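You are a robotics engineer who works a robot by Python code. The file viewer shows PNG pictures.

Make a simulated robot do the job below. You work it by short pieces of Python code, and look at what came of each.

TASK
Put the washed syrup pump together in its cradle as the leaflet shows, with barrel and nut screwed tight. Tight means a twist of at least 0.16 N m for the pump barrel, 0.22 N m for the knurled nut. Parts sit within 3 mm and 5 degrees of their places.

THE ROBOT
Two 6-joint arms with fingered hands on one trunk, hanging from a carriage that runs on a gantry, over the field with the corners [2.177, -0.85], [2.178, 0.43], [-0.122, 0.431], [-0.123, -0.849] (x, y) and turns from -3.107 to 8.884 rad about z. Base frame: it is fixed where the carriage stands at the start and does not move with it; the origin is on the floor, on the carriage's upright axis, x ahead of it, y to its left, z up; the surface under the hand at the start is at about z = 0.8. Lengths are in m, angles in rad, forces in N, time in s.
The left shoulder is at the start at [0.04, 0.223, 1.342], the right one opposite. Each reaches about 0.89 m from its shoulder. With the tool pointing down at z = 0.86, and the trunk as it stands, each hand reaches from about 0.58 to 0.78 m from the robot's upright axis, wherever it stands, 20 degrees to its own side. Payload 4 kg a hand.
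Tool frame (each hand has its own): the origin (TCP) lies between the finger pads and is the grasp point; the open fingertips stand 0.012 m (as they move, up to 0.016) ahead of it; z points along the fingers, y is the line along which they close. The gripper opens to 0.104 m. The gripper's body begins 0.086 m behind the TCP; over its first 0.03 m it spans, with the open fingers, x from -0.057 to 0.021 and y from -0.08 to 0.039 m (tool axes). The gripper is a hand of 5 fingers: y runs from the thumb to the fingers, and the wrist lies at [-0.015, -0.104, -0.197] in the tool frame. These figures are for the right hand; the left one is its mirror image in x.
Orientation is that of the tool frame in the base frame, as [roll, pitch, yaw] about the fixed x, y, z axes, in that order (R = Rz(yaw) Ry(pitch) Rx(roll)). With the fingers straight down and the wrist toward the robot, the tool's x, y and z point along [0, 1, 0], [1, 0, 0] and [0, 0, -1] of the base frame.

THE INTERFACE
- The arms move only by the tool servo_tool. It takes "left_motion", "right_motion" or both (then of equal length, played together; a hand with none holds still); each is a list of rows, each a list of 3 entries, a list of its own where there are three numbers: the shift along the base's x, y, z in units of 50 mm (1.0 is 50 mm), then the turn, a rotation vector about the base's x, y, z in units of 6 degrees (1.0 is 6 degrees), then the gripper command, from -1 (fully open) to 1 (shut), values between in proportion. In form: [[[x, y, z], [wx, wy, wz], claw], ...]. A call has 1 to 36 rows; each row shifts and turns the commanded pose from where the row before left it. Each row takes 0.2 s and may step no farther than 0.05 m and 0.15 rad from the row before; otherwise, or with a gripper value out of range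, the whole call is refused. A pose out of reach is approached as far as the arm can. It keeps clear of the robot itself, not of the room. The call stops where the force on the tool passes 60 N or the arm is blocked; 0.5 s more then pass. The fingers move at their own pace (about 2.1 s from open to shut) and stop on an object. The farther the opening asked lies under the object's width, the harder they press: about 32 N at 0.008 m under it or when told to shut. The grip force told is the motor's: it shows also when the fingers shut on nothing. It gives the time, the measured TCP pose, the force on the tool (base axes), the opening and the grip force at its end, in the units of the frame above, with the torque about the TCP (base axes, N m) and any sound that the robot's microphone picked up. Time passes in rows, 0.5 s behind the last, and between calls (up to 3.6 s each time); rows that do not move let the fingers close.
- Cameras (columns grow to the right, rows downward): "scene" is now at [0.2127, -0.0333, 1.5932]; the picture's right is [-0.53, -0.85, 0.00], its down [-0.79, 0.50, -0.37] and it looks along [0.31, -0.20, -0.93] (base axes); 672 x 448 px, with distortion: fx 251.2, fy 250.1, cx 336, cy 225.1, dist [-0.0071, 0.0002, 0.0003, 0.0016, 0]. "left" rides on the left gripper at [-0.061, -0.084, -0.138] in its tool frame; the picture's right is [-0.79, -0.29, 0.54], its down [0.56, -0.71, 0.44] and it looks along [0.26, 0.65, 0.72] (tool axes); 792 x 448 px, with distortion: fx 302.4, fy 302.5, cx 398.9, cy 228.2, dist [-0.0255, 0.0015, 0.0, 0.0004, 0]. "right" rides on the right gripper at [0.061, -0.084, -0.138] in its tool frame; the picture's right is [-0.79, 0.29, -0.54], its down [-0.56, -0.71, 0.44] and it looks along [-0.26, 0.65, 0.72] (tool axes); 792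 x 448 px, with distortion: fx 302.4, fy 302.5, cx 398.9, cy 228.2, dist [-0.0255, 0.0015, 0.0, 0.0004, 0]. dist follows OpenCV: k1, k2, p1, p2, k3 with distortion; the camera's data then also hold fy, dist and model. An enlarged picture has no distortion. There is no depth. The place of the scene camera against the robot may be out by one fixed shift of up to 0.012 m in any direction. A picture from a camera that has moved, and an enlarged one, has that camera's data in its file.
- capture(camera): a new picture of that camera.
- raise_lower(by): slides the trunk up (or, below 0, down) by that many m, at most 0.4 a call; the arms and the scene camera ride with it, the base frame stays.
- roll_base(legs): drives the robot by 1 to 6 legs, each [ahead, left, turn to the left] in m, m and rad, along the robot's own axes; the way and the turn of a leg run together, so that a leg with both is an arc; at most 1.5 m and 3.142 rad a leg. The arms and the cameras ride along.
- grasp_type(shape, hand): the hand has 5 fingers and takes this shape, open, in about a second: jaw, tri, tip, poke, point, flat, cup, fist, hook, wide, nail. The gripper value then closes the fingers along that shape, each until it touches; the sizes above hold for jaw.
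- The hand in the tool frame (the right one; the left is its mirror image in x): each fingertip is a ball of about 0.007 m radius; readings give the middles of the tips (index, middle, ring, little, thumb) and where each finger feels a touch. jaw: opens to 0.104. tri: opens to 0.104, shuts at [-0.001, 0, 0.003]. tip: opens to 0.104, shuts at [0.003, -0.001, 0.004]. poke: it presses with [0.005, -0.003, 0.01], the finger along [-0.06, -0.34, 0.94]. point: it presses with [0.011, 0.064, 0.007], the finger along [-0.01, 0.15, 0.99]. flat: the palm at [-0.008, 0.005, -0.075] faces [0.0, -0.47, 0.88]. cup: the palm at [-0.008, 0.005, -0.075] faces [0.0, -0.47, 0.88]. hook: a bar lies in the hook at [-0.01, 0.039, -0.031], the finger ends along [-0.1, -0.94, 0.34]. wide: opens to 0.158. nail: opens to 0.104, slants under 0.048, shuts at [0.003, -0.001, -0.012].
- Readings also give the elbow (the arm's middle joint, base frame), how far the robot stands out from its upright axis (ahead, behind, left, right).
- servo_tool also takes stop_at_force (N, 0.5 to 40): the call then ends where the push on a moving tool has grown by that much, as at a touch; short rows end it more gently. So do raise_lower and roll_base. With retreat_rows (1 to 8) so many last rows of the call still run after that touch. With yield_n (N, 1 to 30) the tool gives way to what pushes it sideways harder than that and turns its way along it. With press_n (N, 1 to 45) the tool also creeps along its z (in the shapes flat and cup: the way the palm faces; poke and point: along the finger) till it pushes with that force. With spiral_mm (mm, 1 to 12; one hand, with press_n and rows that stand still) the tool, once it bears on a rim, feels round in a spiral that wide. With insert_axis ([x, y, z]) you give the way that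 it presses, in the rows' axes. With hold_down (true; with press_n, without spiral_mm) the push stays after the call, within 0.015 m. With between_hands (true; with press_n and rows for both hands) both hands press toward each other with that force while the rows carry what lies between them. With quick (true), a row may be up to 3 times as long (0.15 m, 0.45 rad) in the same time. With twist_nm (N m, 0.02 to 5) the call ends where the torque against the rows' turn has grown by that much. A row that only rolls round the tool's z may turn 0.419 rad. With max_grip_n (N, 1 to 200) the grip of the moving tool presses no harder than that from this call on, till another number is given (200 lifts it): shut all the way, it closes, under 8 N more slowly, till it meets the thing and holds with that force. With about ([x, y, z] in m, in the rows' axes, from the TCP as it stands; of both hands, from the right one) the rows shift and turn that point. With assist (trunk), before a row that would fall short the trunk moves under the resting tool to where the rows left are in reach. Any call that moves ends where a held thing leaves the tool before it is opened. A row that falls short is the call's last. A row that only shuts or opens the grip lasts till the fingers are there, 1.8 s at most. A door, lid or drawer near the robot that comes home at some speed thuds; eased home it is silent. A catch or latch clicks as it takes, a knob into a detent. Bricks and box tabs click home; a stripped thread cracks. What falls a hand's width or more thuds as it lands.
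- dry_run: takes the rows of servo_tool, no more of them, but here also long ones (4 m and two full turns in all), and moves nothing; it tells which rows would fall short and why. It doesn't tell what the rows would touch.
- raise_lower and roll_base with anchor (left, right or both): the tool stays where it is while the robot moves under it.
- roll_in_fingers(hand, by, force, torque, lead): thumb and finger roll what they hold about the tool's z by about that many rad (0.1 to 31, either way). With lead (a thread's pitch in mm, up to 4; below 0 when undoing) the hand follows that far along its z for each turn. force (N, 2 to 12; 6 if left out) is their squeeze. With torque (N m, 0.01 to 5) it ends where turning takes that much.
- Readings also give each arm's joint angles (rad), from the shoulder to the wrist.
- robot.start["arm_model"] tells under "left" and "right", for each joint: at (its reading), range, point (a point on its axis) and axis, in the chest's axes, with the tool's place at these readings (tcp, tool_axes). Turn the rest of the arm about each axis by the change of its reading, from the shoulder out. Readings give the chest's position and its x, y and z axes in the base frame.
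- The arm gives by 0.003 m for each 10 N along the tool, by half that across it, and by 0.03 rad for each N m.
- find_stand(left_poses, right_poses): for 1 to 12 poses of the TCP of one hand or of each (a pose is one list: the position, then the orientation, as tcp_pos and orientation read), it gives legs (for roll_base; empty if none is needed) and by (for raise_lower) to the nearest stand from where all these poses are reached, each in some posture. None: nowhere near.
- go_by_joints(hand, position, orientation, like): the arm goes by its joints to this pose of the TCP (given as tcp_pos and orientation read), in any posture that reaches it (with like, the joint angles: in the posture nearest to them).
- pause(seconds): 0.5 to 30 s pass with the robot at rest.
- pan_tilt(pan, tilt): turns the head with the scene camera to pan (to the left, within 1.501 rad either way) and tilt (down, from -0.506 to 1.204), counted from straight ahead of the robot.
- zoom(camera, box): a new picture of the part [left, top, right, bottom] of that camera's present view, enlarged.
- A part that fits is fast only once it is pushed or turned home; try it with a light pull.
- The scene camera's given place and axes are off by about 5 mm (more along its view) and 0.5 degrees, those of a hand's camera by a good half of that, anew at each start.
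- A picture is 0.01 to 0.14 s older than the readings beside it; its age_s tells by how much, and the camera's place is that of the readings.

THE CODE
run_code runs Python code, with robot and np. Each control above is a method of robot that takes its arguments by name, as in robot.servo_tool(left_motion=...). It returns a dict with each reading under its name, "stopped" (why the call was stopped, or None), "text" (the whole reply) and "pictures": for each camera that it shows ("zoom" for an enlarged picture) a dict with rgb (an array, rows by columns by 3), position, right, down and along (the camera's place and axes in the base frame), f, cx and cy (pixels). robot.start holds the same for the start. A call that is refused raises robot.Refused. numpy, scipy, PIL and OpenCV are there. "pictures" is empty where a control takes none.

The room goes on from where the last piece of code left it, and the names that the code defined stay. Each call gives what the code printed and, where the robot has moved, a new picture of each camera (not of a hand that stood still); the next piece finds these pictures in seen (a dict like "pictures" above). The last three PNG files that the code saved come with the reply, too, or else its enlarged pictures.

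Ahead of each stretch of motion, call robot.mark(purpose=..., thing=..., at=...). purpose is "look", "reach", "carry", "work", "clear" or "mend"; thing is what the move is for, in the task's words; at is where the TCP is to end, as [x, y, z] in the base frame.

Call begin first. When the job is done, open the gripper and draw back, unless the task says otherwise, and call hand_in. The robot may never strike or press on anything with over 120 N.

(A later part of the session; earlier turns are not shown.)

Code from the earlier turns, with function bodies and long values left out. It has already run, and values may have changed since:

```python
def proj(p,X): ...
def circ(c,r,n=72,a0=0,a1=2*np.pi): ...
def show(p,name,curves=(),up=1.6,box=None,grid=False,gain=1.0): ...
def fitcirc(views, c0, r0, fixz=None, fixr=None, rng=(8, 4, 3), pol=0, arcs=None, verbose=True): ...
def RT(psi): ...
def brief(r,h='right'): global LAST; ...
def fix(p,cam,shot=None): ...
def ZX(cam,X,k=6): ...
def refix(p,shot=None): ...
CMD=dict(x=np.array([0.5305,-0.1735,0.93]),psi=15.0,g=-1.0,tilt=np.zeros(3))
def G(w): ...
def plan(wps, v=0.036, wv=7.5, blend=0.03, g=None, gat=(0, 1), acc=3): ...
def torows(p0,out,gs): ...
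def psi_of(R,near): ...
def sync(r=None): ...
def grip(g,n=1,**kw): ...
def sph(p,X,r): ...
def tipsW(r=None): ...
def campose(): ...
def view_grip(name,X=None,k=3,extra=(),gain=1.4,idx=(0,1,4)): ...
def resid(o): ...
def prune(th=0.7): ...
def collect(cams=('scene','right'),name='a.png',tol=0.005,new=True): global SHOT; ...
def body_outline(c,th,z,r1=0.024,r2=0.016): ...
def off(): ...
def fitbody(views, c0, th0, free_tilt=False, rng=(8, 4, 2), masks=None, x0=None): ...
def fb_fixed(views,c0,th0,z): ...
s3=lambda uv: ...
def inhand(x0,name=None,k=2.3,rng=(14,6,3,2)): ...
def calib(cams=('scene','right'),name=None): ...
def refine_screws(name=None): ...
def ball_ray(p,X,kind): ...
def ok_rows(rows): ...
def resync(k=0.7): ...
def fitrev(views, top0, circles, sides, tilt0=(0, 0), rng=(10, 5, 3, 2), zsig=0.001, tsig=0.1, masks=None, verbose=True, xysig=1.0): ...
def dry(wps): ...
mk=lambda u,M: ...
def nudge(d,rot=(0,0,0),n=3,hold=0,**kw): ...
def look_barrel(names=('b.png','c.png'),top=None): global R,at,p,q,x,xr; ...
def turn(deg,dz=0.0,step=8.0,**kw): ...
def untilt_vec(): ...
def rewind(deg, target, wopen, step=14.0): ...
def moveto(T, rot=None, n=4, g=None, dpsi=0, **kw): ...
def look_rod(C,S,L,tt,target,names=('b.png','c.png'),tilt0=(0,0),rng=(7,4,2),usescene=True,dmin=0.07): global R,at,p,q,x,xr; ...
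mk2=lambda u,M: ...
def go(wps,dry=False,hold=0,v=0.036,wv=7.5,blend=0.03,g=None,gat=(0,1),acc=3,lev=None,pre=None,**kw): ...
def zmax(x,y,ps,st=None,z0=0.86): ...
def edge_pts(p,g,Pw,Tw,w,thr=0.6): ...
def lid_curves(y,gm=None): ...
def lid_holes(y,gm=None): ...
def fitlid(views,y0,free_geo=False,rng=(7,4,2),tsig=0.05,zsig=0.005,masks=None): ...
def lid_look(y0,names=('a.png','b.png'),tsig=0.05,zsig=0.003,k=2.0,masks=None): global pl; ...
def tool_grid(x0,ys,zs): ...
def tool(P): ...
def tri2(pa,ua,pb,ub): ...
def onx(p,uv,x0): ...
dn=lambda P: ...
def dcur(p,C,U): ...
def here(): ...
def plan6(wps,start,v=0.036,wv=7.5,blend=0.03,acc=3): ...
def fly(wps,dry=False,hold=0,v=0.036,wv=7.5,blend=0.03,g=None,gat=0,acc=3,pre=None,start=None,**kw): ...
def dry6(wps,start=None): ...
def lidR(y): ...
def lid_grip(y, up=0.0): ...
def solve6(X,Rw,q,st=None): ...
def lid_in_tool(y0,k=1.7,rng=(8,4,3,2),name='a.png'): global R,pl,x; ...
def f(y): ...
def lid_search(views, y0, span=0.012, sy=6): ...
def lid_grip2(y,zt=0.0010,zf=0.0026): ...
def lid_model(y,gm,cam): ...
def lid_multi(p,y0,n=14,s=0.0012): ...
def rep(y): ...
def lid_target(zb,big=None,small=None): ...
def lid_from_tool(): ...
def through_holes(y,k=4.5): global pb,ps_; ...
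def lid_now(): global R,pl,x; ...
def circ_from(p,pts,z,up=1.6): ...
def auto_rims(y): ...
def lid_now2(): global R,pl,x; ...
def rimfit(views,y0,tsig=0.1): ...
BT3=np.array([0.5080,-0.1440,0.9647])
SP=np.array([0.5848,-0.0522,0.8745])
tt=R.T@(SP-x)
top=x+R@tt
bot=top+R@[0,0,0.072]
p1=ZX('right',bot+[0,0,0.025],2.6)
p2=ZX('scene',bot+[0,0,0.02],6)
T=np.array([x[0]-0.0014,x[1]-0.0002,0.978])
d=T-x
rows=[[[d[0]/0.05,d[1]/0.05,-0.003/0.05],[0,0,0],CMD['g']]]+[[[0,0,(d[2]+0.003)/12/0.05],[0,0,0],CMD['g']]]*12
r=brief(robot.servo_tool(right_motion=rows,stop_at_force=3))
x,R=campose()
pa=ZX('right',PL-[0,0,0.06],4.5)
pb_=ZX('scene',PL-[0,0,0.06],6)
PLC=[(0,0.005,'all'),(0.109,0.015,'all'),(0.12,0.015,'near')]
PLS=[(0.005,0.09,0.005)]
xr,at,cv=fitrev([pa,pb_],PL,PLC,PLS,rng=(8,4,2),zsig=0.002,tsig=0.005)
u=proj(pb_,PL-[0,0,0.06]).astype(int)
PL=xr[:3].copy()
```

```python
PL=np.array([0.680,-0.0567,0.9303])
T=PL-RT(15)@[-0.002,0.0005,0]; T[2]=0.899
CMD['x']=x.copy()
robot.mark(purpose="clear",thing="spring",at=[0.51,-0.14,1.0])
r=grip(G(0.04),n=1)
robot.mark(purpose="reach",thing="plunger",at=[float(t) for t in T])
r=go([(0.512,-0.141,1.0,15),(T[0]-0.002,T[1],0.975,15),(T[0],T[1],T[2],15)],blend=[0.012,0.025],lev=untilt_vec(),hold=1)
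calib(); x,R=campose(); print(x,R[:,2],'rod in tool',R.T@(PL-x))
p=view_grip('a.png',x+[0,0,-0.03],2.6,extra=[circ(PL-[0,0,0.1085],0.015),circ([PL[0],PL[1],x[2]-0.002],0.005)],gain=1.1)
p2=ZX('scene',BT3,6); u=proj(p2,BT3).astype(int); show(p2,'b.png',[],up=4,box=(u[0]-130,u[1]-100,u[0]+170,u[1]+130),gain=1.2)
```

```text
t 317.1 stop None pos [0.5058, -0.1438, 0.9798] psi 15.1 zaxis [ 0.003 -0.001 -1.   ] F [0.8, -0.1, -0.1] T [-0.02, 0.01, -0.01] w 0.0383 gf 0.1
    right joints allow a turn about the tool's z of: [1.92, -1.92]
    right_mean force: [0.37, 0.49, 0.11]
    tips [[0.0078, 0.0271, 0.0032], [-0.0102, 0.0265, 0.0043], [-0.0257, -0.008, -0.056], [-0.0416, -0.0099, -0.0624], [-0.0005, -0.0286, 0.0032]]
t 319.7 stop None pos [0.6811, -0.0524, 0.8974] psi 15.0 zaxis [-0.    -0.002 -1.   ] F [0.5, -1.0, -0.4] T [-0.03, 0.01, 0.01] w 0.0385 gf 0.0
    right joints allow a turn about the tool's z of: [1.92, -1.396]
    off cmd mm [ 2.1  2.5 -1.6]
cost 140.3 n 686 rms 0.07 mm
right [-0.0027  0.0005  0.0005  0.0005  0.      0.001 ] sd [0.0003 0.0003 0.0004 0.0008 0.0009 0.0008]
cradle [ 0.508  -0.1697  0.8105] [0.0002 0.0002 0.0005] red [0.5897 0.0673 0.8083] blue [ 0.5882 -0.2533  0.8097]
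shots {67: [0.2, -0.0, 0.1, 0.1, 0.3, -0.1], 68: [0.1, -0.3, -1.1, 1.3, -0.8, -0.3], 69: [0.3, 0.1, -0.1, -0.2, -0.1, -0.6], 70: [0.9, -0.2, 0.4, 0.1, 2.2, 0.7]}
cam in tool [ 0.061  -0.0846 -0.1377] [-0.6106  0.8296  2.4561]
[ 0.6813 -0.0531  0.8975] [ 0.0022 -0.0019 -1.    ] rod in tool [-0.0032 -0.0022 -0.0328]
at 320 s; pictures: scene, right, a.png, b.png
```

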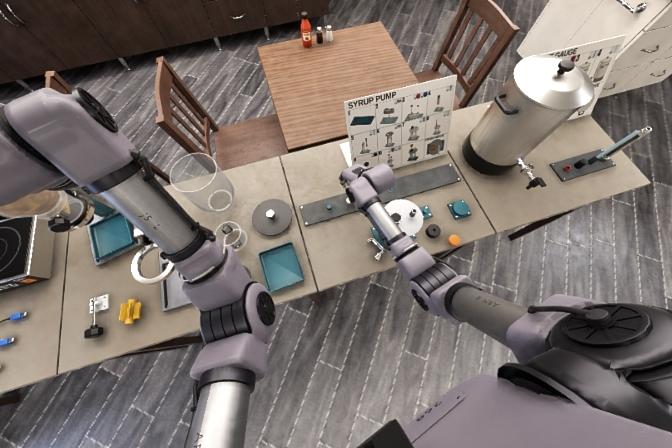

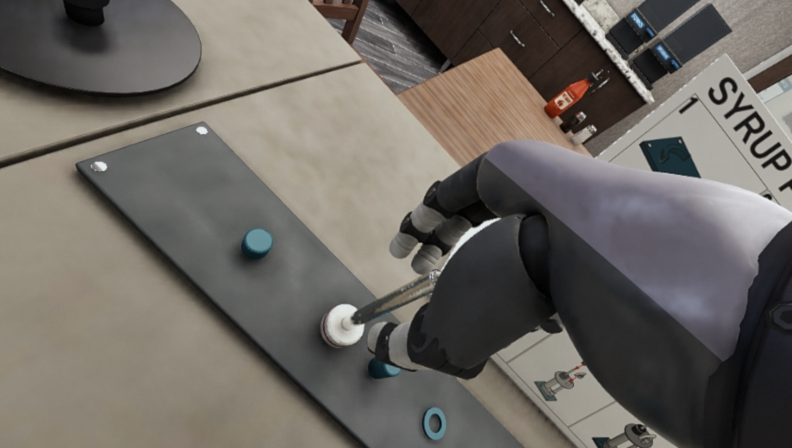

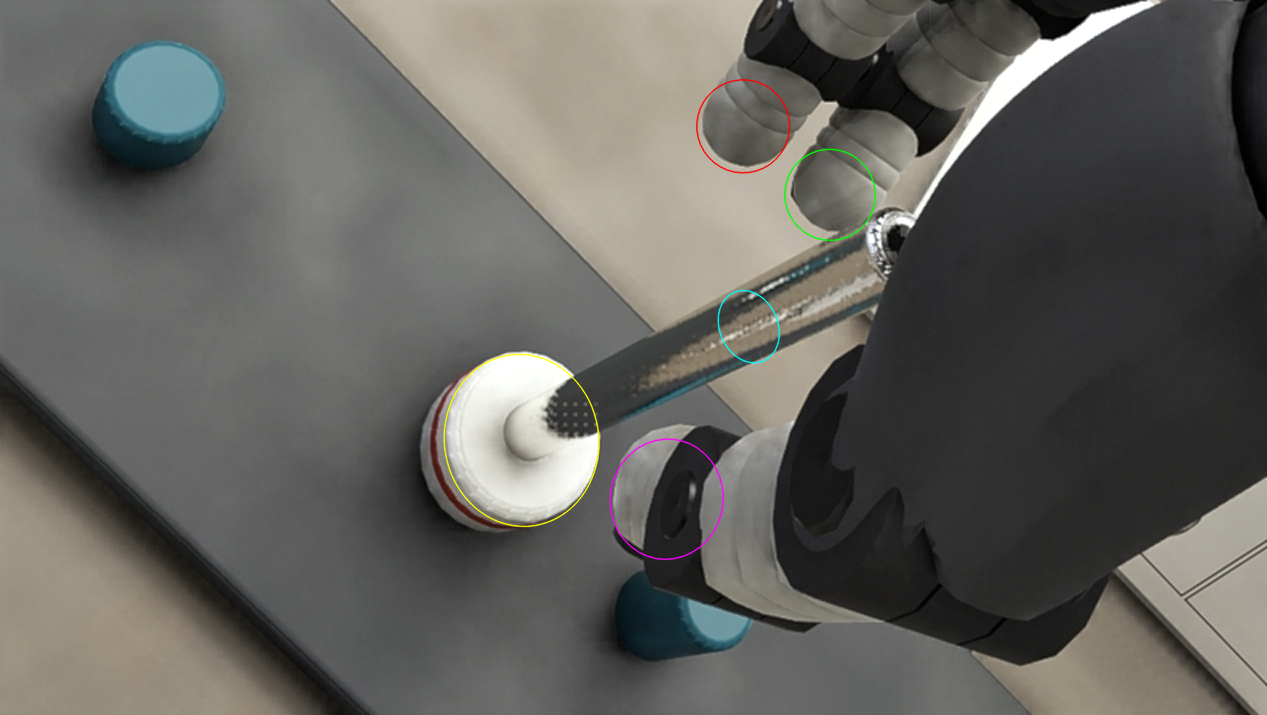

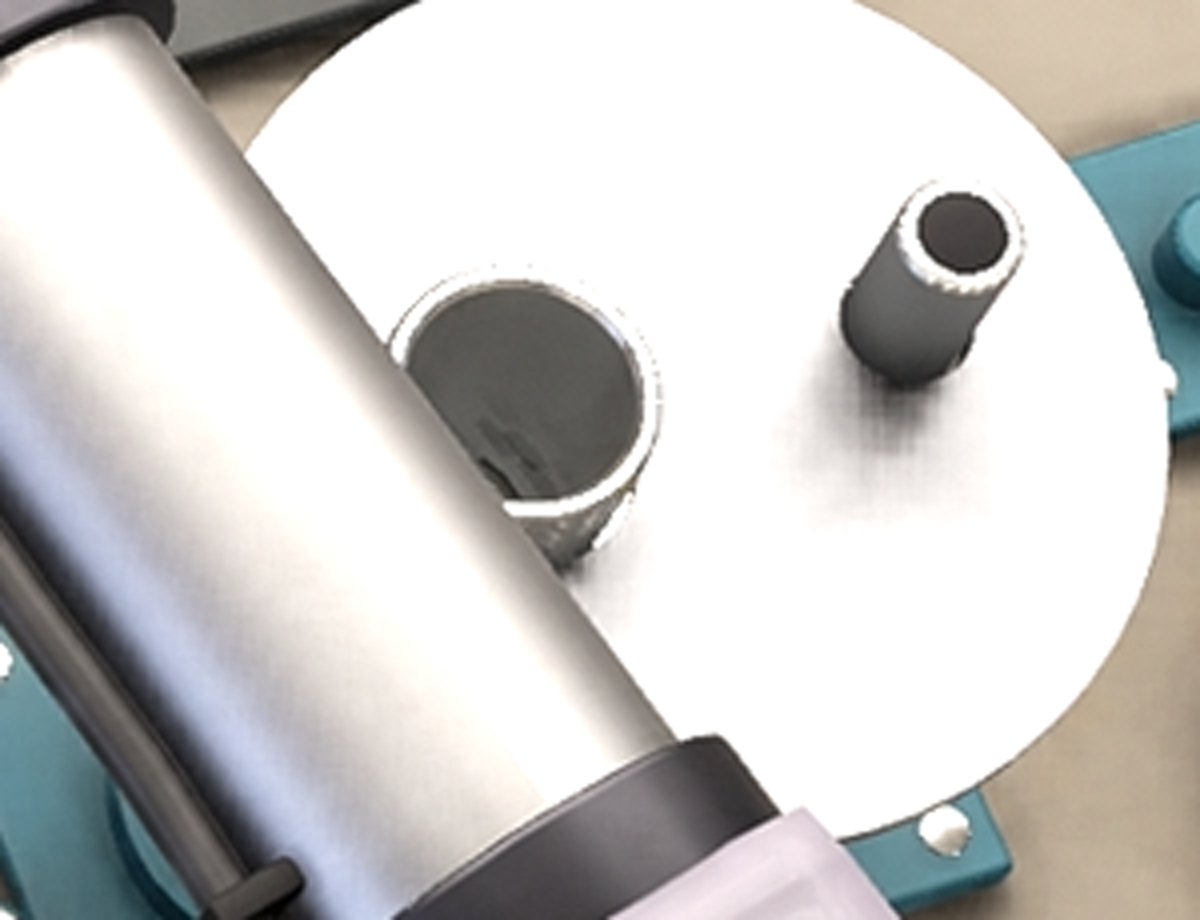

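```python
d=R@[-0.0012,-0.0024,0]
rows=[[(d/0.05).round(5).tolist(),[0,0,0],G(0.024)],[[0,0,0],[0,0,0],G(0.018)],[[0,0,0],[0,0,0],1.0],[[0,0,0],[0,0,0],1.0]]
r=brief(robot.servo_tool(right_motion=rows,max_grip_n=8)); CMD['g']=1.0; sync(r); print(r['right_fingertips'])
calib(); x,R=campose()
p=ZX('right',x+[0,0,-0.03],2.6)
PLC=[(0.1085,0.0152,'far'),(0.119,0.0152,'near')]; PLS=[(0.012,0.09,0.005)]
xr,at,cv=fitrev([p],PL,PLC,PLS,rng=(8,4,2),zsig=0.0005,tsig=0.05)
print('in tool: top',R.T@(xr[:3]-x),'bottom',R.T@(at(0.119)-x)); show(p,'a.png',cv+[circ(at(0.03),0.005)],gain=1.1)
```

```text
t 322.1 stop None pos [0.6789, -0.0551, 0.8992] psi 15.0 zaxis [ 0.002 -0.002 -1.   ] F [-0.4, -0.3, -0.2] T [-0.03, 0.02, 0.02] w 0.0026 gf 6.0
    right joints allow a turn about the tool's z of: [1.92, -1.396]
    right_mean force: [-0.28, 0.05, 0.06]
    right_touch: [[0.003, 0.0037, 0.0032], [-0.0049, 0.0007, 0.0036], -, -, [-0.0002, -0.0057, 0.0025]]
[[0.006, 0.0067, 0.0043], [-0.0104, 0.0038, 0.0033], [-0.0257, -0.0069, -0.0602], [-0.042, -0.0094, -0.0658], [0.0004, -0.0111, 0.0032]]
cost 141.6 n 693 rms 0.07 mm
right [-0.0027  0.0005  0.0005  0.0005 -0.0001  0.0009] sd [0.0003 0.0003 0.0004 0.0008 0.0009 0.0008]
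cradle [ 0.508  -0.1697  0.8105] [0.0002 0.0002 0.0005] red [0.5896 0.0673 0.8083] blue [ 0.5882 -0.2533  0.8097]
shots {68: [0.1, -0.3, -1.0, 1.3, -0.8, -0.3], 69: [0.3, 0.1, -0.1, -0.2, -0.1, -0.7], 70: [0.8, -0.2, 0.4, 0.1, 2.2, 0.7], 71: [0.5, -0.5, 0.2, 0.9, 1.2, 1.0]}
cam in tool [ 0.0604 -0.0829 -0.1368] [-0.6112  0.8285  2.4558]
rev top [ 0.6794 -0.0562  0.9302] tilt deg [-0.08 -0.42] med 0.47 127
in tool: top [-0.0005 -0.0013 -0.0317] bottom [-0.0006 -0.0009  0.0873]
at 322 s; pictures: scene, right, a.png
```

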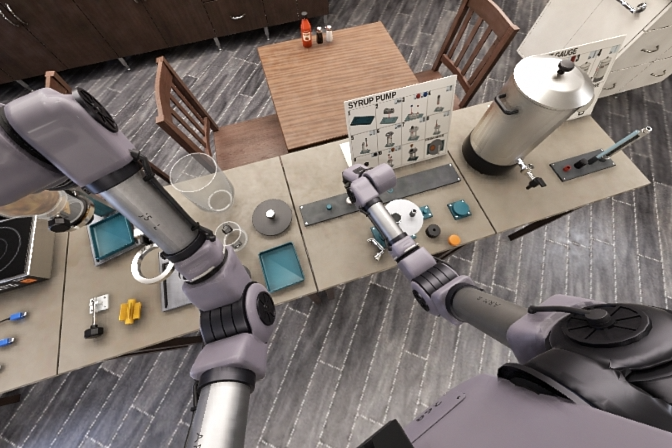

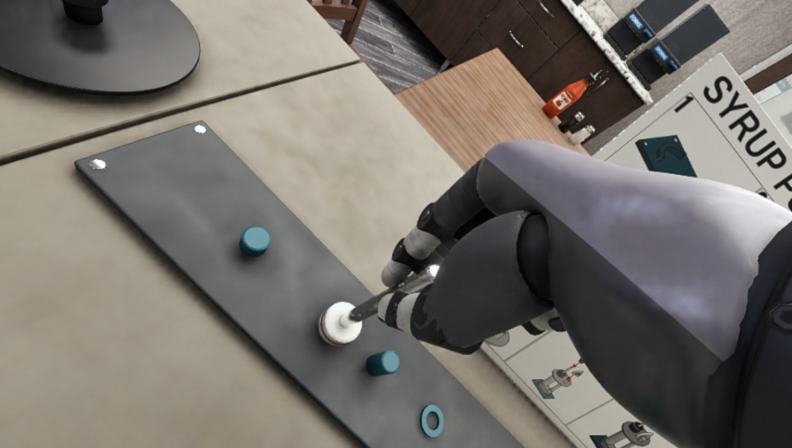

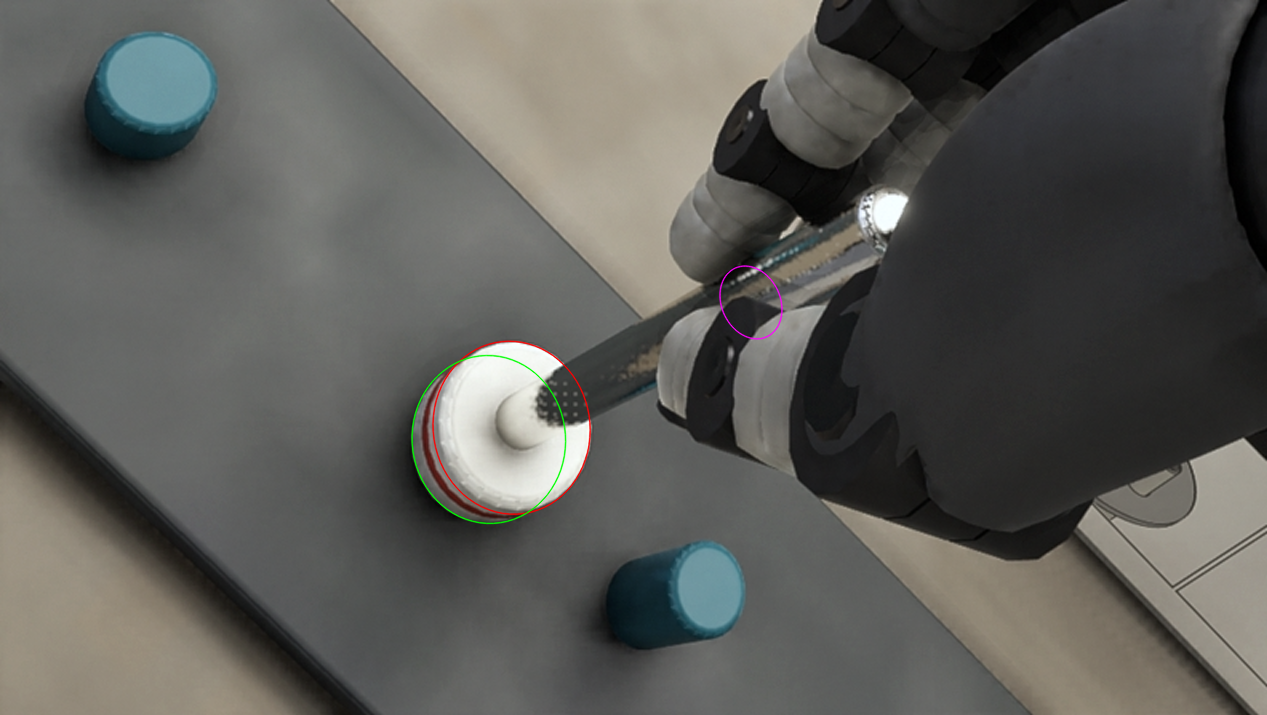

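```python
ttp=R.T@(xr[:3]-x); tb_=R.T@(at(0.119)-x)
BT3=np.array([0.5085,-0.1439,0.9647])
T=BT3+[0,0,0.008]-RT(15)@tb_; print(T)
CMD['x']=x.copy()
robot.mark(purpose="carry",thing="plunger",at=[float(T[0]),float(T[1]),1.0])
r=go([(x[0],x[1],1.0,15),(0.60,-0.10,1.068,15),(T[0],T[1],T[2],15)],blend=0.04,v=0.03,acc=4,hold=2)
def look_pl(names=('a.png','b.png')):
    global x,R,xr,at,p1,p2,neck
    calib(); x,R=campose(); top=x+R@ttp; bot=x+R@tb_
    p1=ZX('right',bot+[0,0,0.035],2.6); p2=ZX('scene',bot+[0,0,0.03],6)
    tilt=np.cross([0,0,1.],(top-bot)/np.linalg.norm(top-bot))[:2]
    xr,at,cv=fitrev([p1,p2],top,PLC,[(0.045,0.095,0.005)],tilt0=tilt,rng=(7,4,2),zsig=0.001,tsig=0.05)
    print('in tool: top',R.T@(xr[:3]-x),'bottom',R.T@(at(0.119)-x),'bottom-mouth',at(0.119)-BT3)
    cv=cv+[circ(BT3-[0,0,0.001],0.0185),circ(at(0.03),0.005)]
    show(p1,names[0],cv,gain=1.0); u=proj(p2,bot).astype(int); show(p2,names[1],cv,up=5,box=(u[0]-110,u[1]-100,u[0]+110,u[1]+60))
look_pl()
```

```text
[ 0.5092 -0.1431  1.06  ]
t 325.8 stop None pos [0.5074, -0.1449, 1.0607] psi 15.1 zaxis [-0.004  0.001 -1.   ] F [1.1, -0.2, -1.2] T [-0.01, -0.04, 0.01] w 0.0014 gf 8.2
    right joints allow a turn about the tool's z of: [1.571, -1.92]
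    right_mean force: [-0.04, 0.24, -0.71]
    right_touch: [[0.0024, 0.0037, 0.0039], [-0.0048, 0.0032, 0.0026], -, -, [-0.0005, -0.0046, 0.0031]]
    off cmd mm [-1.8 -1.8  0.7]
cost 142.7 n 702 rms 0.07 mm
right [-0.0027  0.0005  0.0005  0.0004 -0.0001  0.0009] sd [0.0003 0.0003 0.0004 0.0008 0.0009 0.0008]
cradle [ 0.508  -0.1697  0.8105] [0.0002 0.0002 0.0005] red [0.5896 0.0673 0.8083] blue [ 0.5882 -0.2533  0.8097]
shots {69: [0.3, 0.1, -0.1, -0.2, -0.1, -0.8], 70: [0.8, -0.2, 0.4, 0.1, 2.2, 0.7], 71: [0.5, -0.5, 0.2, 0.9, 1.3, 1.0], 72: [0.1, 0.2, -0.4, -1.2, -0.1, 0.8]}
cam in tool [ 0.0613 -0.0831 -0.1373] [-0.6107  0.8279  2.4581]
rev top [ 0.5083 -0.1441  1.0914] tilt deg [-1.64  1.18] med 0.46 262
in tool: top [ 0.0005  0.001  -0.0314] bottom [-0.0025 -0.0016  0.0875] bottom-mouth [-0.0026 -0.0036  0.0078]
at 326 s; pictures: scene, right, a.png, b.png
```

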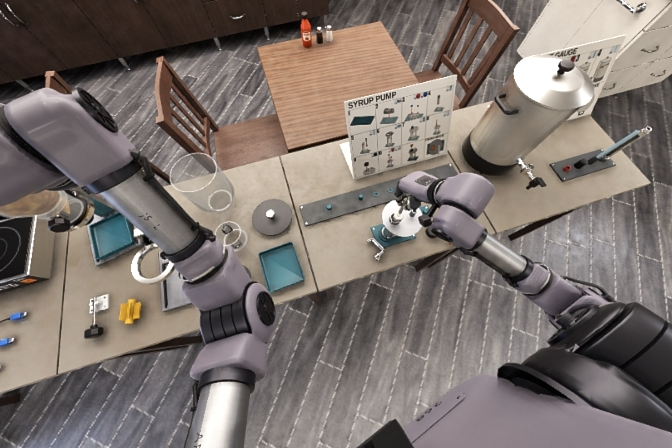

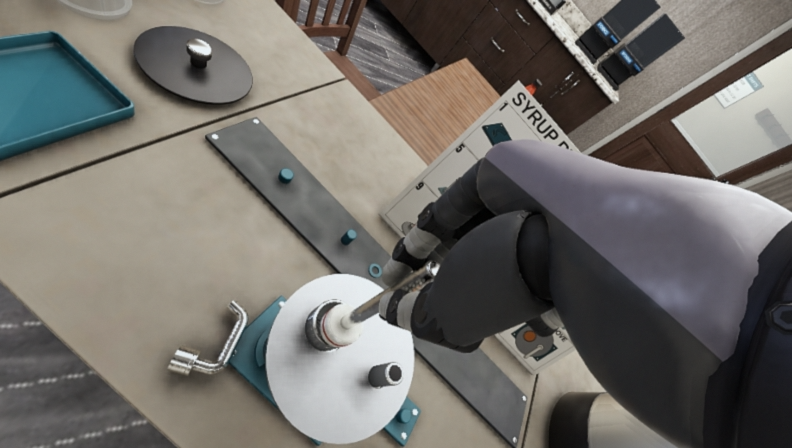

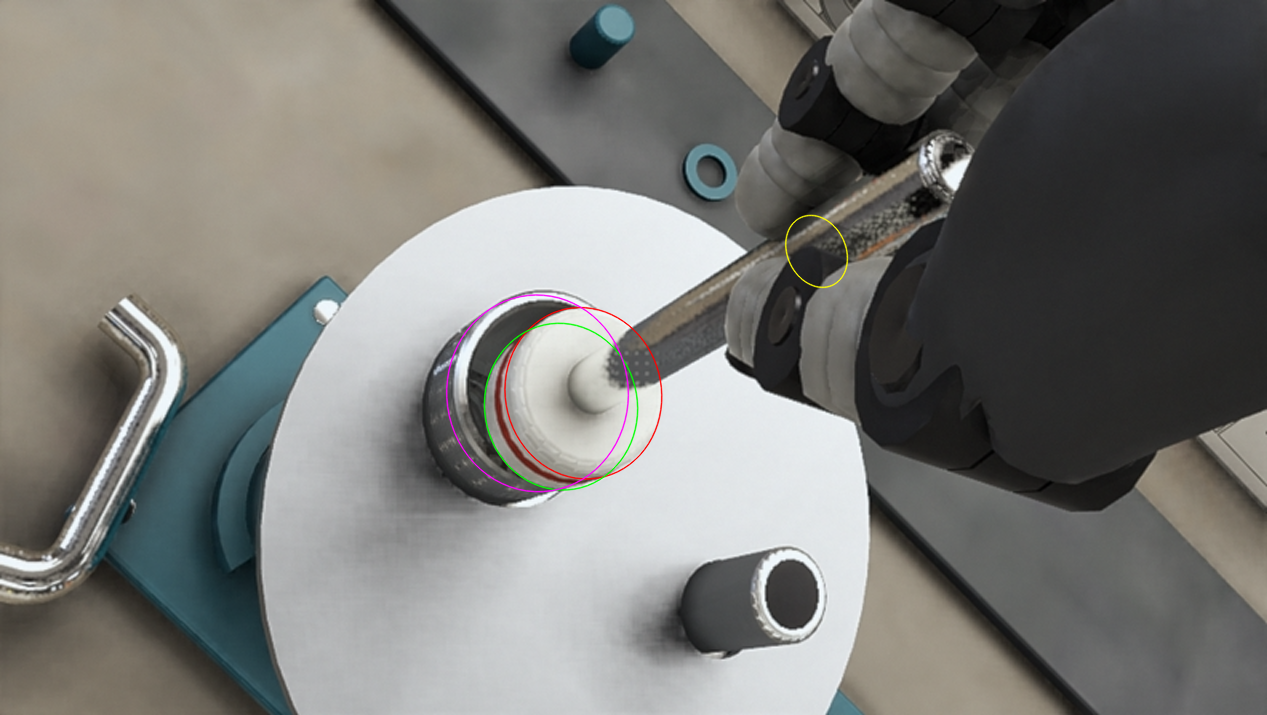

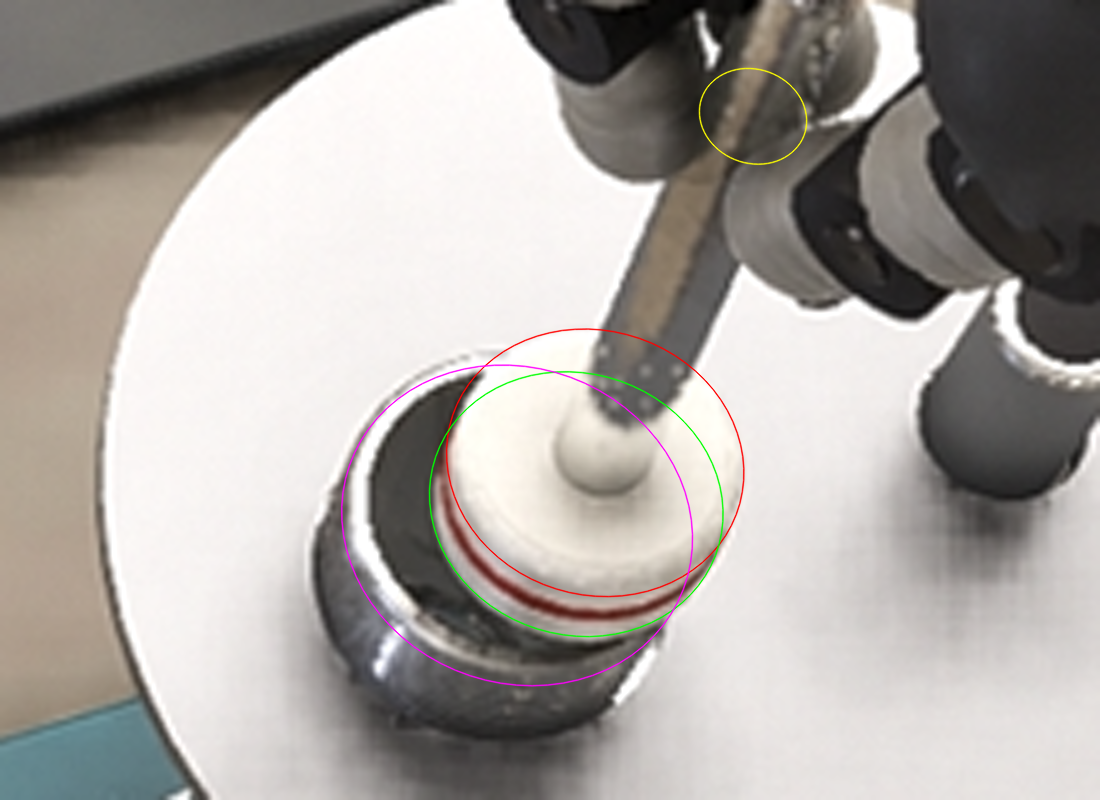

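```python
ttp=R.T@(xr[:3]-x); tb_=R.T@(at(0.119)-x); BT3=np.array([0.5091,-0.1441,0.9647])
r=nudge([0.0014,0.0009,-0.0048],rot=[1.64,-1.18,0],n=3,hold=2)
look_pl()
c=fitcirc([p1,p2],BT3-[0,0,0.001],0.0157,fixz=0.9637,fixr=0.0157,rng=(5,3,2),arcs=[(40,150),(40,170)]); print('bottom - bore',at(0.119)-c[:3])
```

```text
t 327.0 stop None pos [0.509, -0.1436, 1.0557] psi 15.0 zaxis [ 0.014  0.027 -1.   ] F [0.6, -0.6, -0.9] T [0.02, 0.01, 0.0] w 0.0015 gf 7.9
    right joints allow a turn about the tool's z of: [1.745, -1.92]
    right_mean force: [0.18, -0.54, -0.62]
    right_touch: [[0.0028, 0.0042, 0.0039], [-0.0049, 0.0027, 0.0025], -, -, [-0.0007, -0.0044, 0.0025]]
cost 144.4 n 710 rms 0.07 mm
right [-0.0027  0.0005  0.0004  0.0004  0.0001  0.0009] sd [0.0003 0.0003 0.0004 0.0008 0.0009 0.0008]
cradle [ 0.508  -0.1697  0.8105] [0.0002 0.0002 0.0005] red [0.5896 0.0673 0.8083] blue [ 0.5882 -0.2532  0.8097]
shots {70: [0.8, -0.2, 0.4, 0.1, 2.1, 0.7], 71: [0.5, -0.5, 0.2, 0.9, 1.2, 1.0], 72: [0.0, 0.2, -0.4, -1.2, -0.2, 0.8], 73: [0.4, 0.1, 0.2, -0.4, 2.3, -0.3]}
cam in tool [ 0.0626 -0.084  -0.1373] [-0.6084  0.8275  2.4584]
rev top [ 0.5103 -0.1434  1.0866] tilt deg [0.22 1.53] med 0.46 225
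in tool: top [-0.0005  0.0022 -0.0316] bottom [-0.0019 -0.0032  0.0873] bottom-mouth [-0.002   0.0012  0.0029]
circle [ 0.5099 -0.143   0.9637  0.0157] medres px 0.33 n 129
bottom - bore [-0.0028  0.0001  0.0039]
at 327 s; pictures: scene, right, a.png, b.png
```

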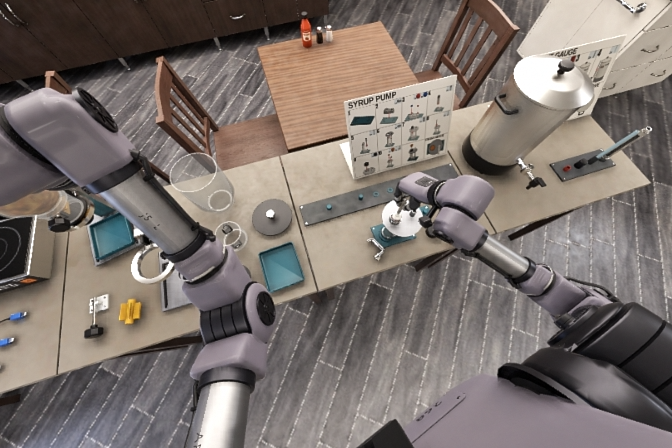

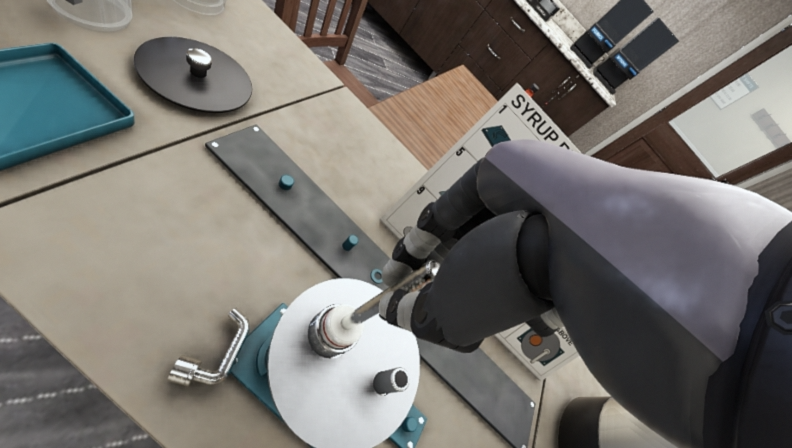

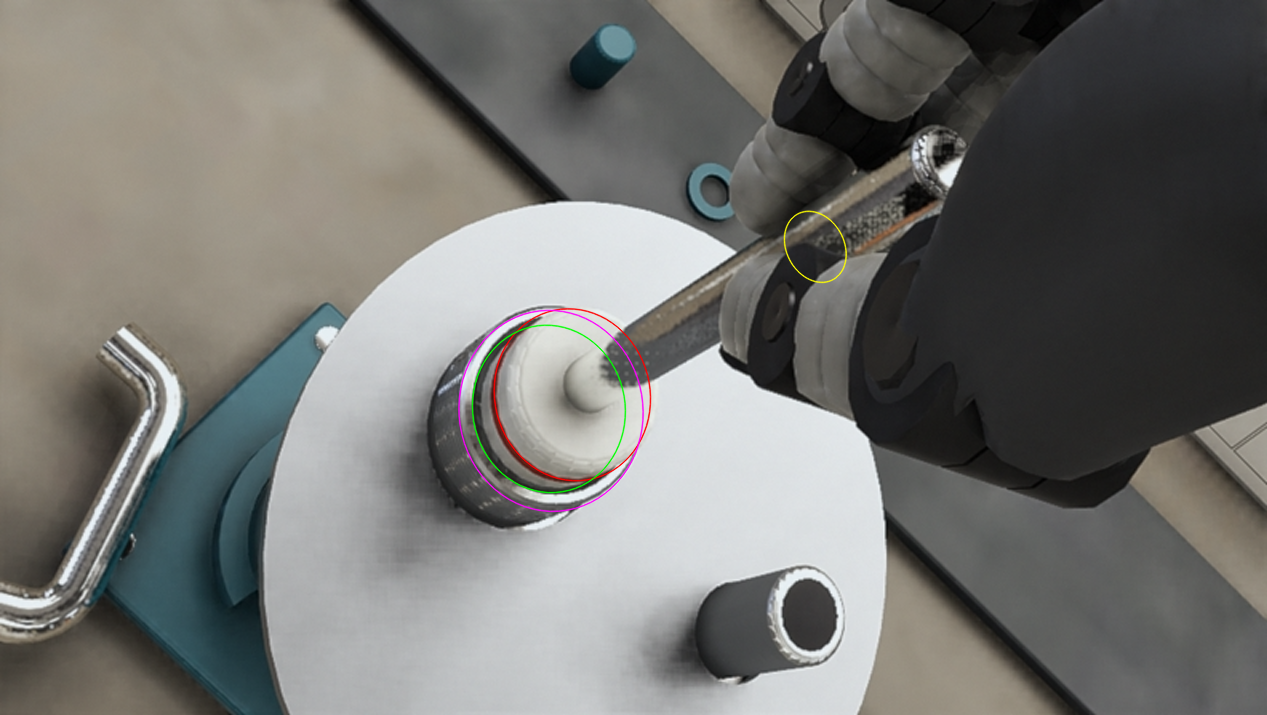

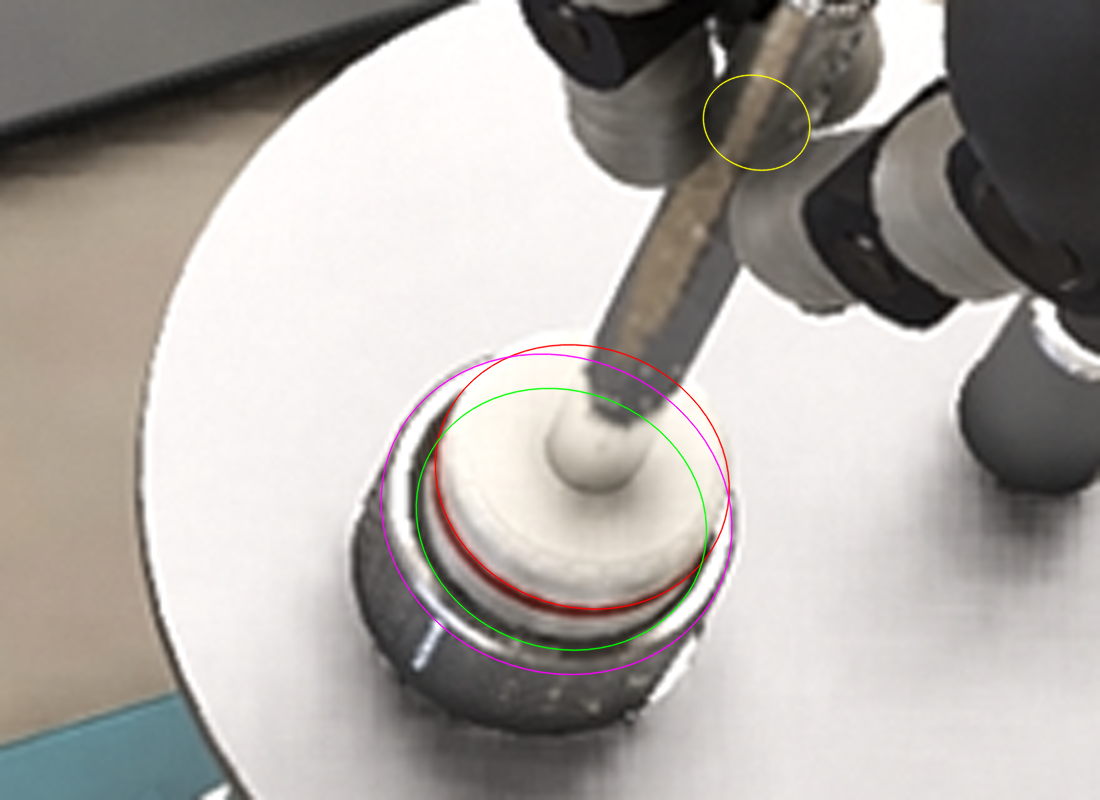

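```python
ttp=np.array([0.0005,0.001,-0.0314]); tb_=np.array([-0.0025,-0.0016,0.0875])
top=x+R@ttp; bot=x+R@tb_; ax=(top-bot)/np.linalg.norm(top-bot); print(bot,bot-BT3,np.degrees(np.cross([0,0,1],ax)))
p1=ZX('right',bot+[0,0,0.004],6)
def red_pts(p):
    im=np.asarray(p['rgb']).astype(float); m=(im[...,0]-im[...,1]>35)&(im[...,0]>1.6*im[...,1])&(im[...,2]<0.7*im[...,0])&(abs(im[...,1]-im[...,2])<14); v,u=np.nonzero(m); return np.stack([u,v],1).astype(float)
cv=[circ(bot+0.0105*ax,0.0152),circ(bot,0.0152),circ(BT3-[0,0,0.001],0.0185),circ(BT3-[0,0,0.001],0.0157),circ(bot+0.005*ax,0.0152)]
show(p1,'a.png',cv,gain=1.1); u=proj(p2,bot).astype(int); show(p2,'b.png',cv,up=8,box=(u[0]-70,u[1]-60,u[0]+70,u[1]+50))
```

```text
[ 0.5087 -0.1431  0.9674] [-0.0004  0.001   0.0027] [-0.1839  0.0567  0.    ]
at 327 s; pictures: a.png, b.png
```

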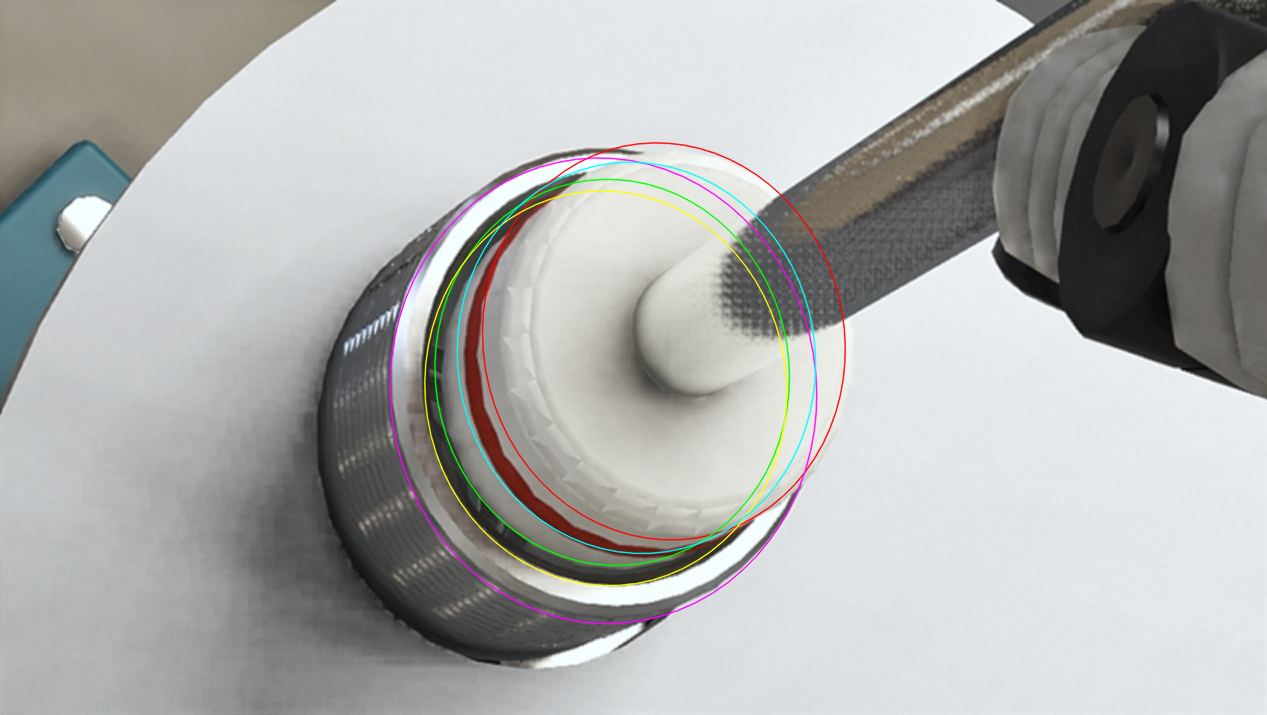

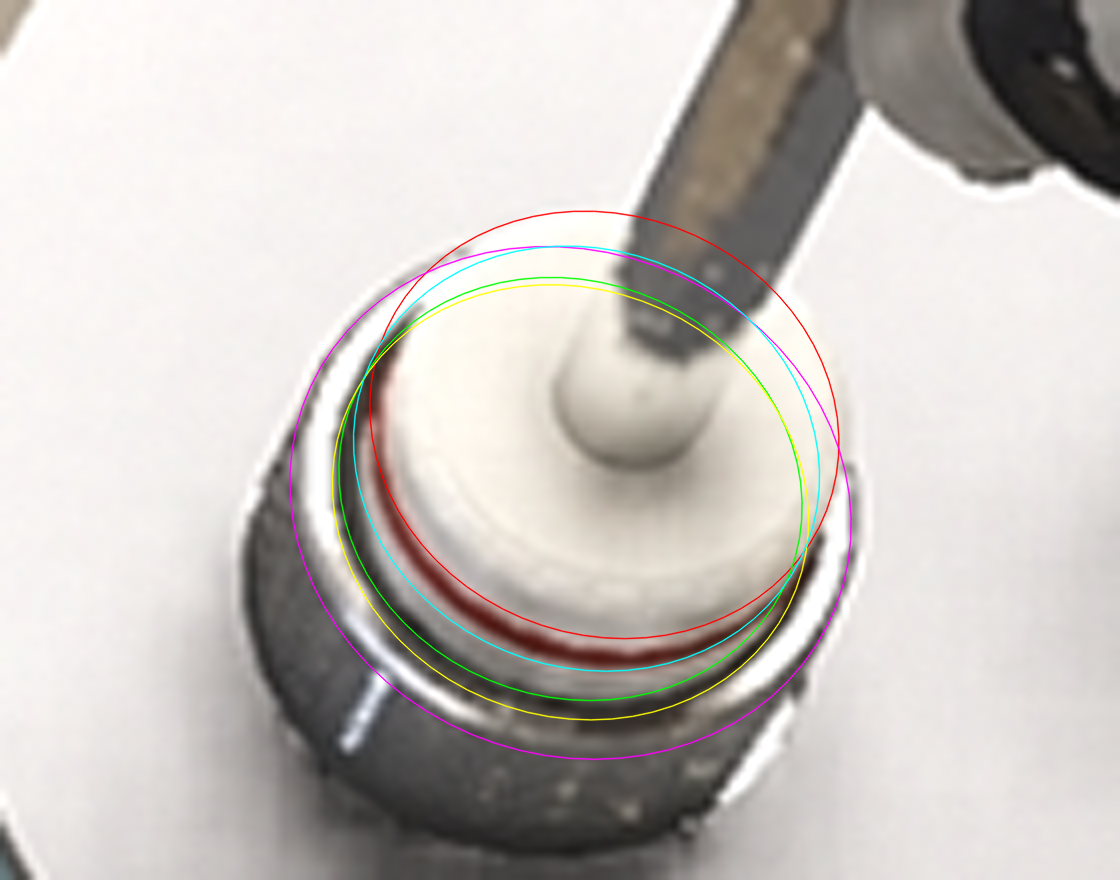

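```python
g=CMD['g']
rows=[[[0.0006/0.05,0,-0.001/0.05],[0,0,0],g]]+[[[0,0,-0.0025/0.05],[0,0,0],g]]*4+[[[0,0,-0.005/0.05],[0,0,0],g]]*10
r=brief(robot.servo_tool(right_motion=rows,stop_at_force=3)); sync(r)
calib(); x,R=campose(); top=x+R@ttp; print(x,'rod top',top)
p1=ZX('right',x-[0,0,0.02],2.6); show(p1,'a.png',[circ(top,0.005),circ(BT3,0.0157),circ(x+R@tb_+[0,0,0.0105],0.015)],gain=1.1)
```

```text
t 330.4 stop stopped in row 14 (right hand): the force on the tool changed by as much as was asked; the commanded pose now lies on the row's line, as far along as the tool got pos [0.5087, -0.1412, 1.0083] psi 15.0 zaxis [ 0.014  0.027 -1.   ] F [0.7, -0.4, 0.1] T [0.0, -0.03, 0.04] w 0.0007 gf 8.0
    right joints allow a turn about the tool's z of: [1.92, -1.92] | stopped in row 14 (right hand): the force on the tool changed by as much as was asked; the commanded pose now lies on the row's line, as far along as the tool got
    right_touch: [[0.0018, 0.0036, 0.0044], [-0.0056, 0.0027, 0.004], -, -, [-0.0014, -0.0051, 0.0032]]
cost 145.2 n 716 rms 0.07 mm
right [-0.0027  0.0005  0.0004  0.0004 -0.      0.0009] sd [0.0003 0.0003 0.0004 0.0008 0.0009 0.0008]
cradle [ 0.508  -0.1697  0.8105] [0.0002 0.0002 0.0005] red [0.5896 0.0673 0.8083] blue [ 0.5882 -0.2533  0.8097]
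shots {71: [0.5, -0.5, 0.2, 0.9, 1.2, 1.0], 72: [0.0, 0.2, -0.4, -1.2, -0.1, 0.8], 73: [0.5, 0.1, 0.2, -0.4, 2.3, -0.3], 74: [-0.2, 0.0, -0.2, -0.5, -1.0, 0.3]}
cam in tool [ 0.059  -0.0828 -0.1379] [-0.6099  0.83    2.4566]
[ 0.5097 -0.1424  1.008 ] rod top [ 0.5102 -0.1425  1.0395]
at 330 s; pictures: scene, right, a.png
```

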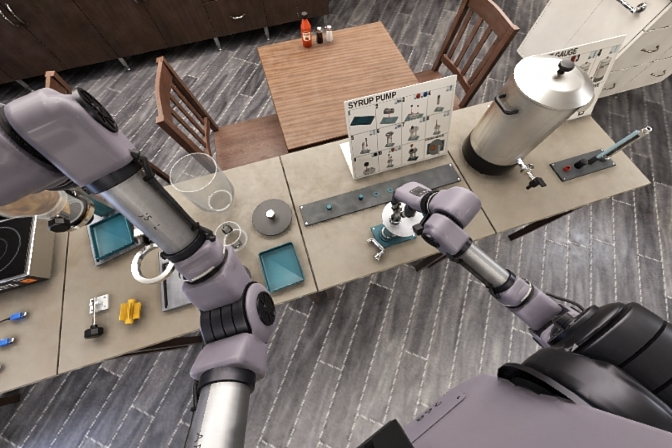

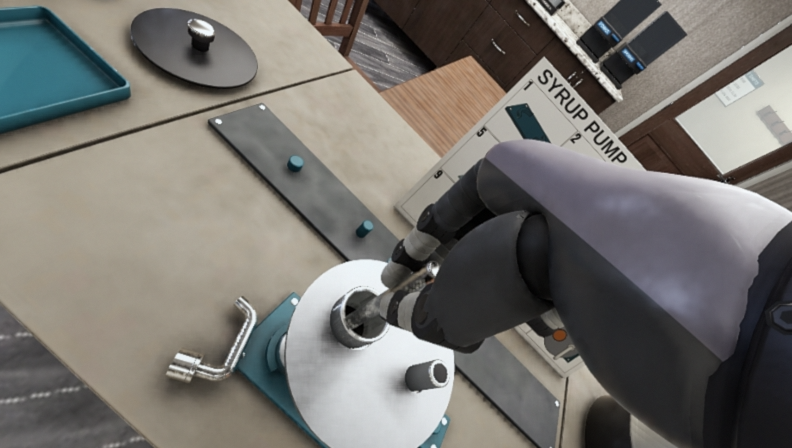

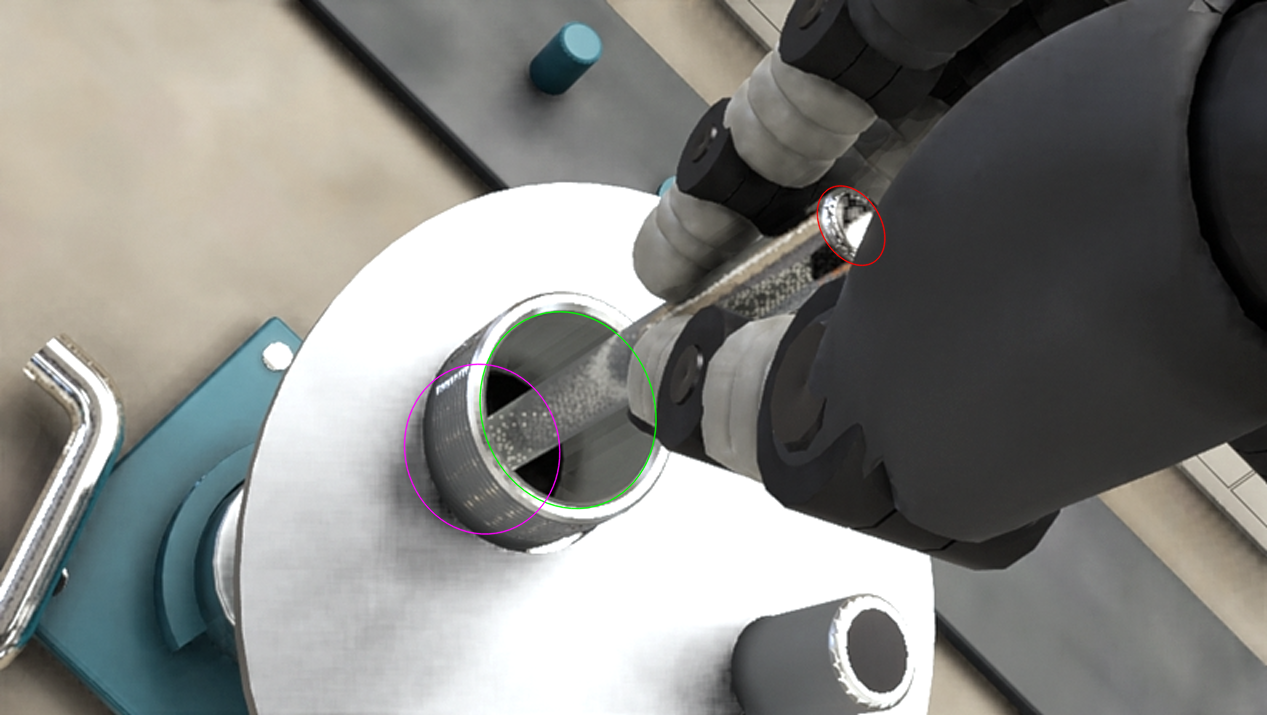

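```python
ROD=np.array([0.5093,-0.1437,1.0395])
NUT=np.array([0.465,-0.309,0.827])
p2=ZX('scene',NUT,6)
CMD['x']=x.copy()
robot.mark(purpose="clear",thing="plunger",at=[0.515,-0.18,1.01])
r=grip(G(0.036),n=1)
T=NUT-RT(0)@[-0.002,0.0005,0]
wps=[(0.518,-0.18,1.010,12),(0.49,-0.265,0.985,-15),(0.467,-0.307,0.945,-10),(T[0],T[1],0.875,0)]
assert go(wps,dry=True,lev=untilt_vec())
robot.mark(purpose="reach",thing="knurled nut",at=[float(T[0]),float(T[1]),0.822])
r=go(wps,lev=untilt_vec(),g=G(0.072),gat=(0.45,1),blend=0.02,hold=1)
calib(); x,R=campose(); print(x,R[:,2])
p1=ZX('right',NUT-[0,0,0.01],3); p2=ZX('scene',np.array([0.5,-0.2,0.95]),5)
cv=[circ(NUT,0.024),circ(NUT,0.0055),circ(NUT-[0,0,0.025],0.024)]
show(p1,'a.png',cv,gain=1.6); show(p2,'b.png',cv+[circ(ROD,0.005),circ(BT3,0.0157)],up=2)
```

```text
t 331.9 stop None pos [0.5086, -0.1413, 1.0083] psi 15.0 zaxis [ 0.014  0.027 -1.   ] F [0.0, -0.7, 0.2] T [0.0, 0.0, -0.02] w 0.0355 gf 0.1
    right joints allow a turn about the tool's z of: [1.92, -1.92]
    right_mean force: [-0.12, -0.02, 0.0]
    tips [[0.0078, 0.0246, 0.0045], [-0.0102, 0.0256, 0.0039], [-0.0257, -0.0076, -0.0563], [-0.0414, -0.0102, -0.0624], [0.0009, -0.0261, 0.0027]]
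11 rows every row is in reach
t 334.5 stop None pos [0.4603, -0.3085, 0.8737] psi 0.1 zaxis [ 0.006  0.    -1.   ] F [0.2, 0.2, -0.8] T [0.03, 0.0, 0.0] w 0.0717 gf 0.0
    right joints allow a turn about the tool's z of: [2.443, -2.793]
    off cmd mm [-4.2 -1.5 -1.3]
cost 147.5 n 726 rms 0.07 mm
right [-0.0027  0.0005  0.0005  0.0003 -0.0001  0.0008] sd [0.0003 0.0003 0.0004 0.0008 0.0009 0.0008]
cradle [ 0.508  -0.1697  0.8105] [0.0002 0.0002 0.0005] red [0.5896 0.0673 0.8082] blue [ 0.5882 -0.2532  0.8097]
shots {72: [0.1, 0.2, -0.4, -1.1, -0.1, 0.8], 73: [0.5, 0.1, 0.2, -0.3, 2.4, -0.3], 74: [-0.2, 0.0, -0.2, -0.4, -1.0, 0.3], 75: [-0.8, 0.2, 0.7, -0.8, -1.5, -0.1]}
cam in tool [ 0.062  -0.0823 -0.1389] [-0.6124  0.8294  2.4581]
[ 0.4616 -0.3072  0.8735] [ 0.0049  0.0011 -1.    ]
at 335 s; pictures: scene, right, a.png, b.png
```

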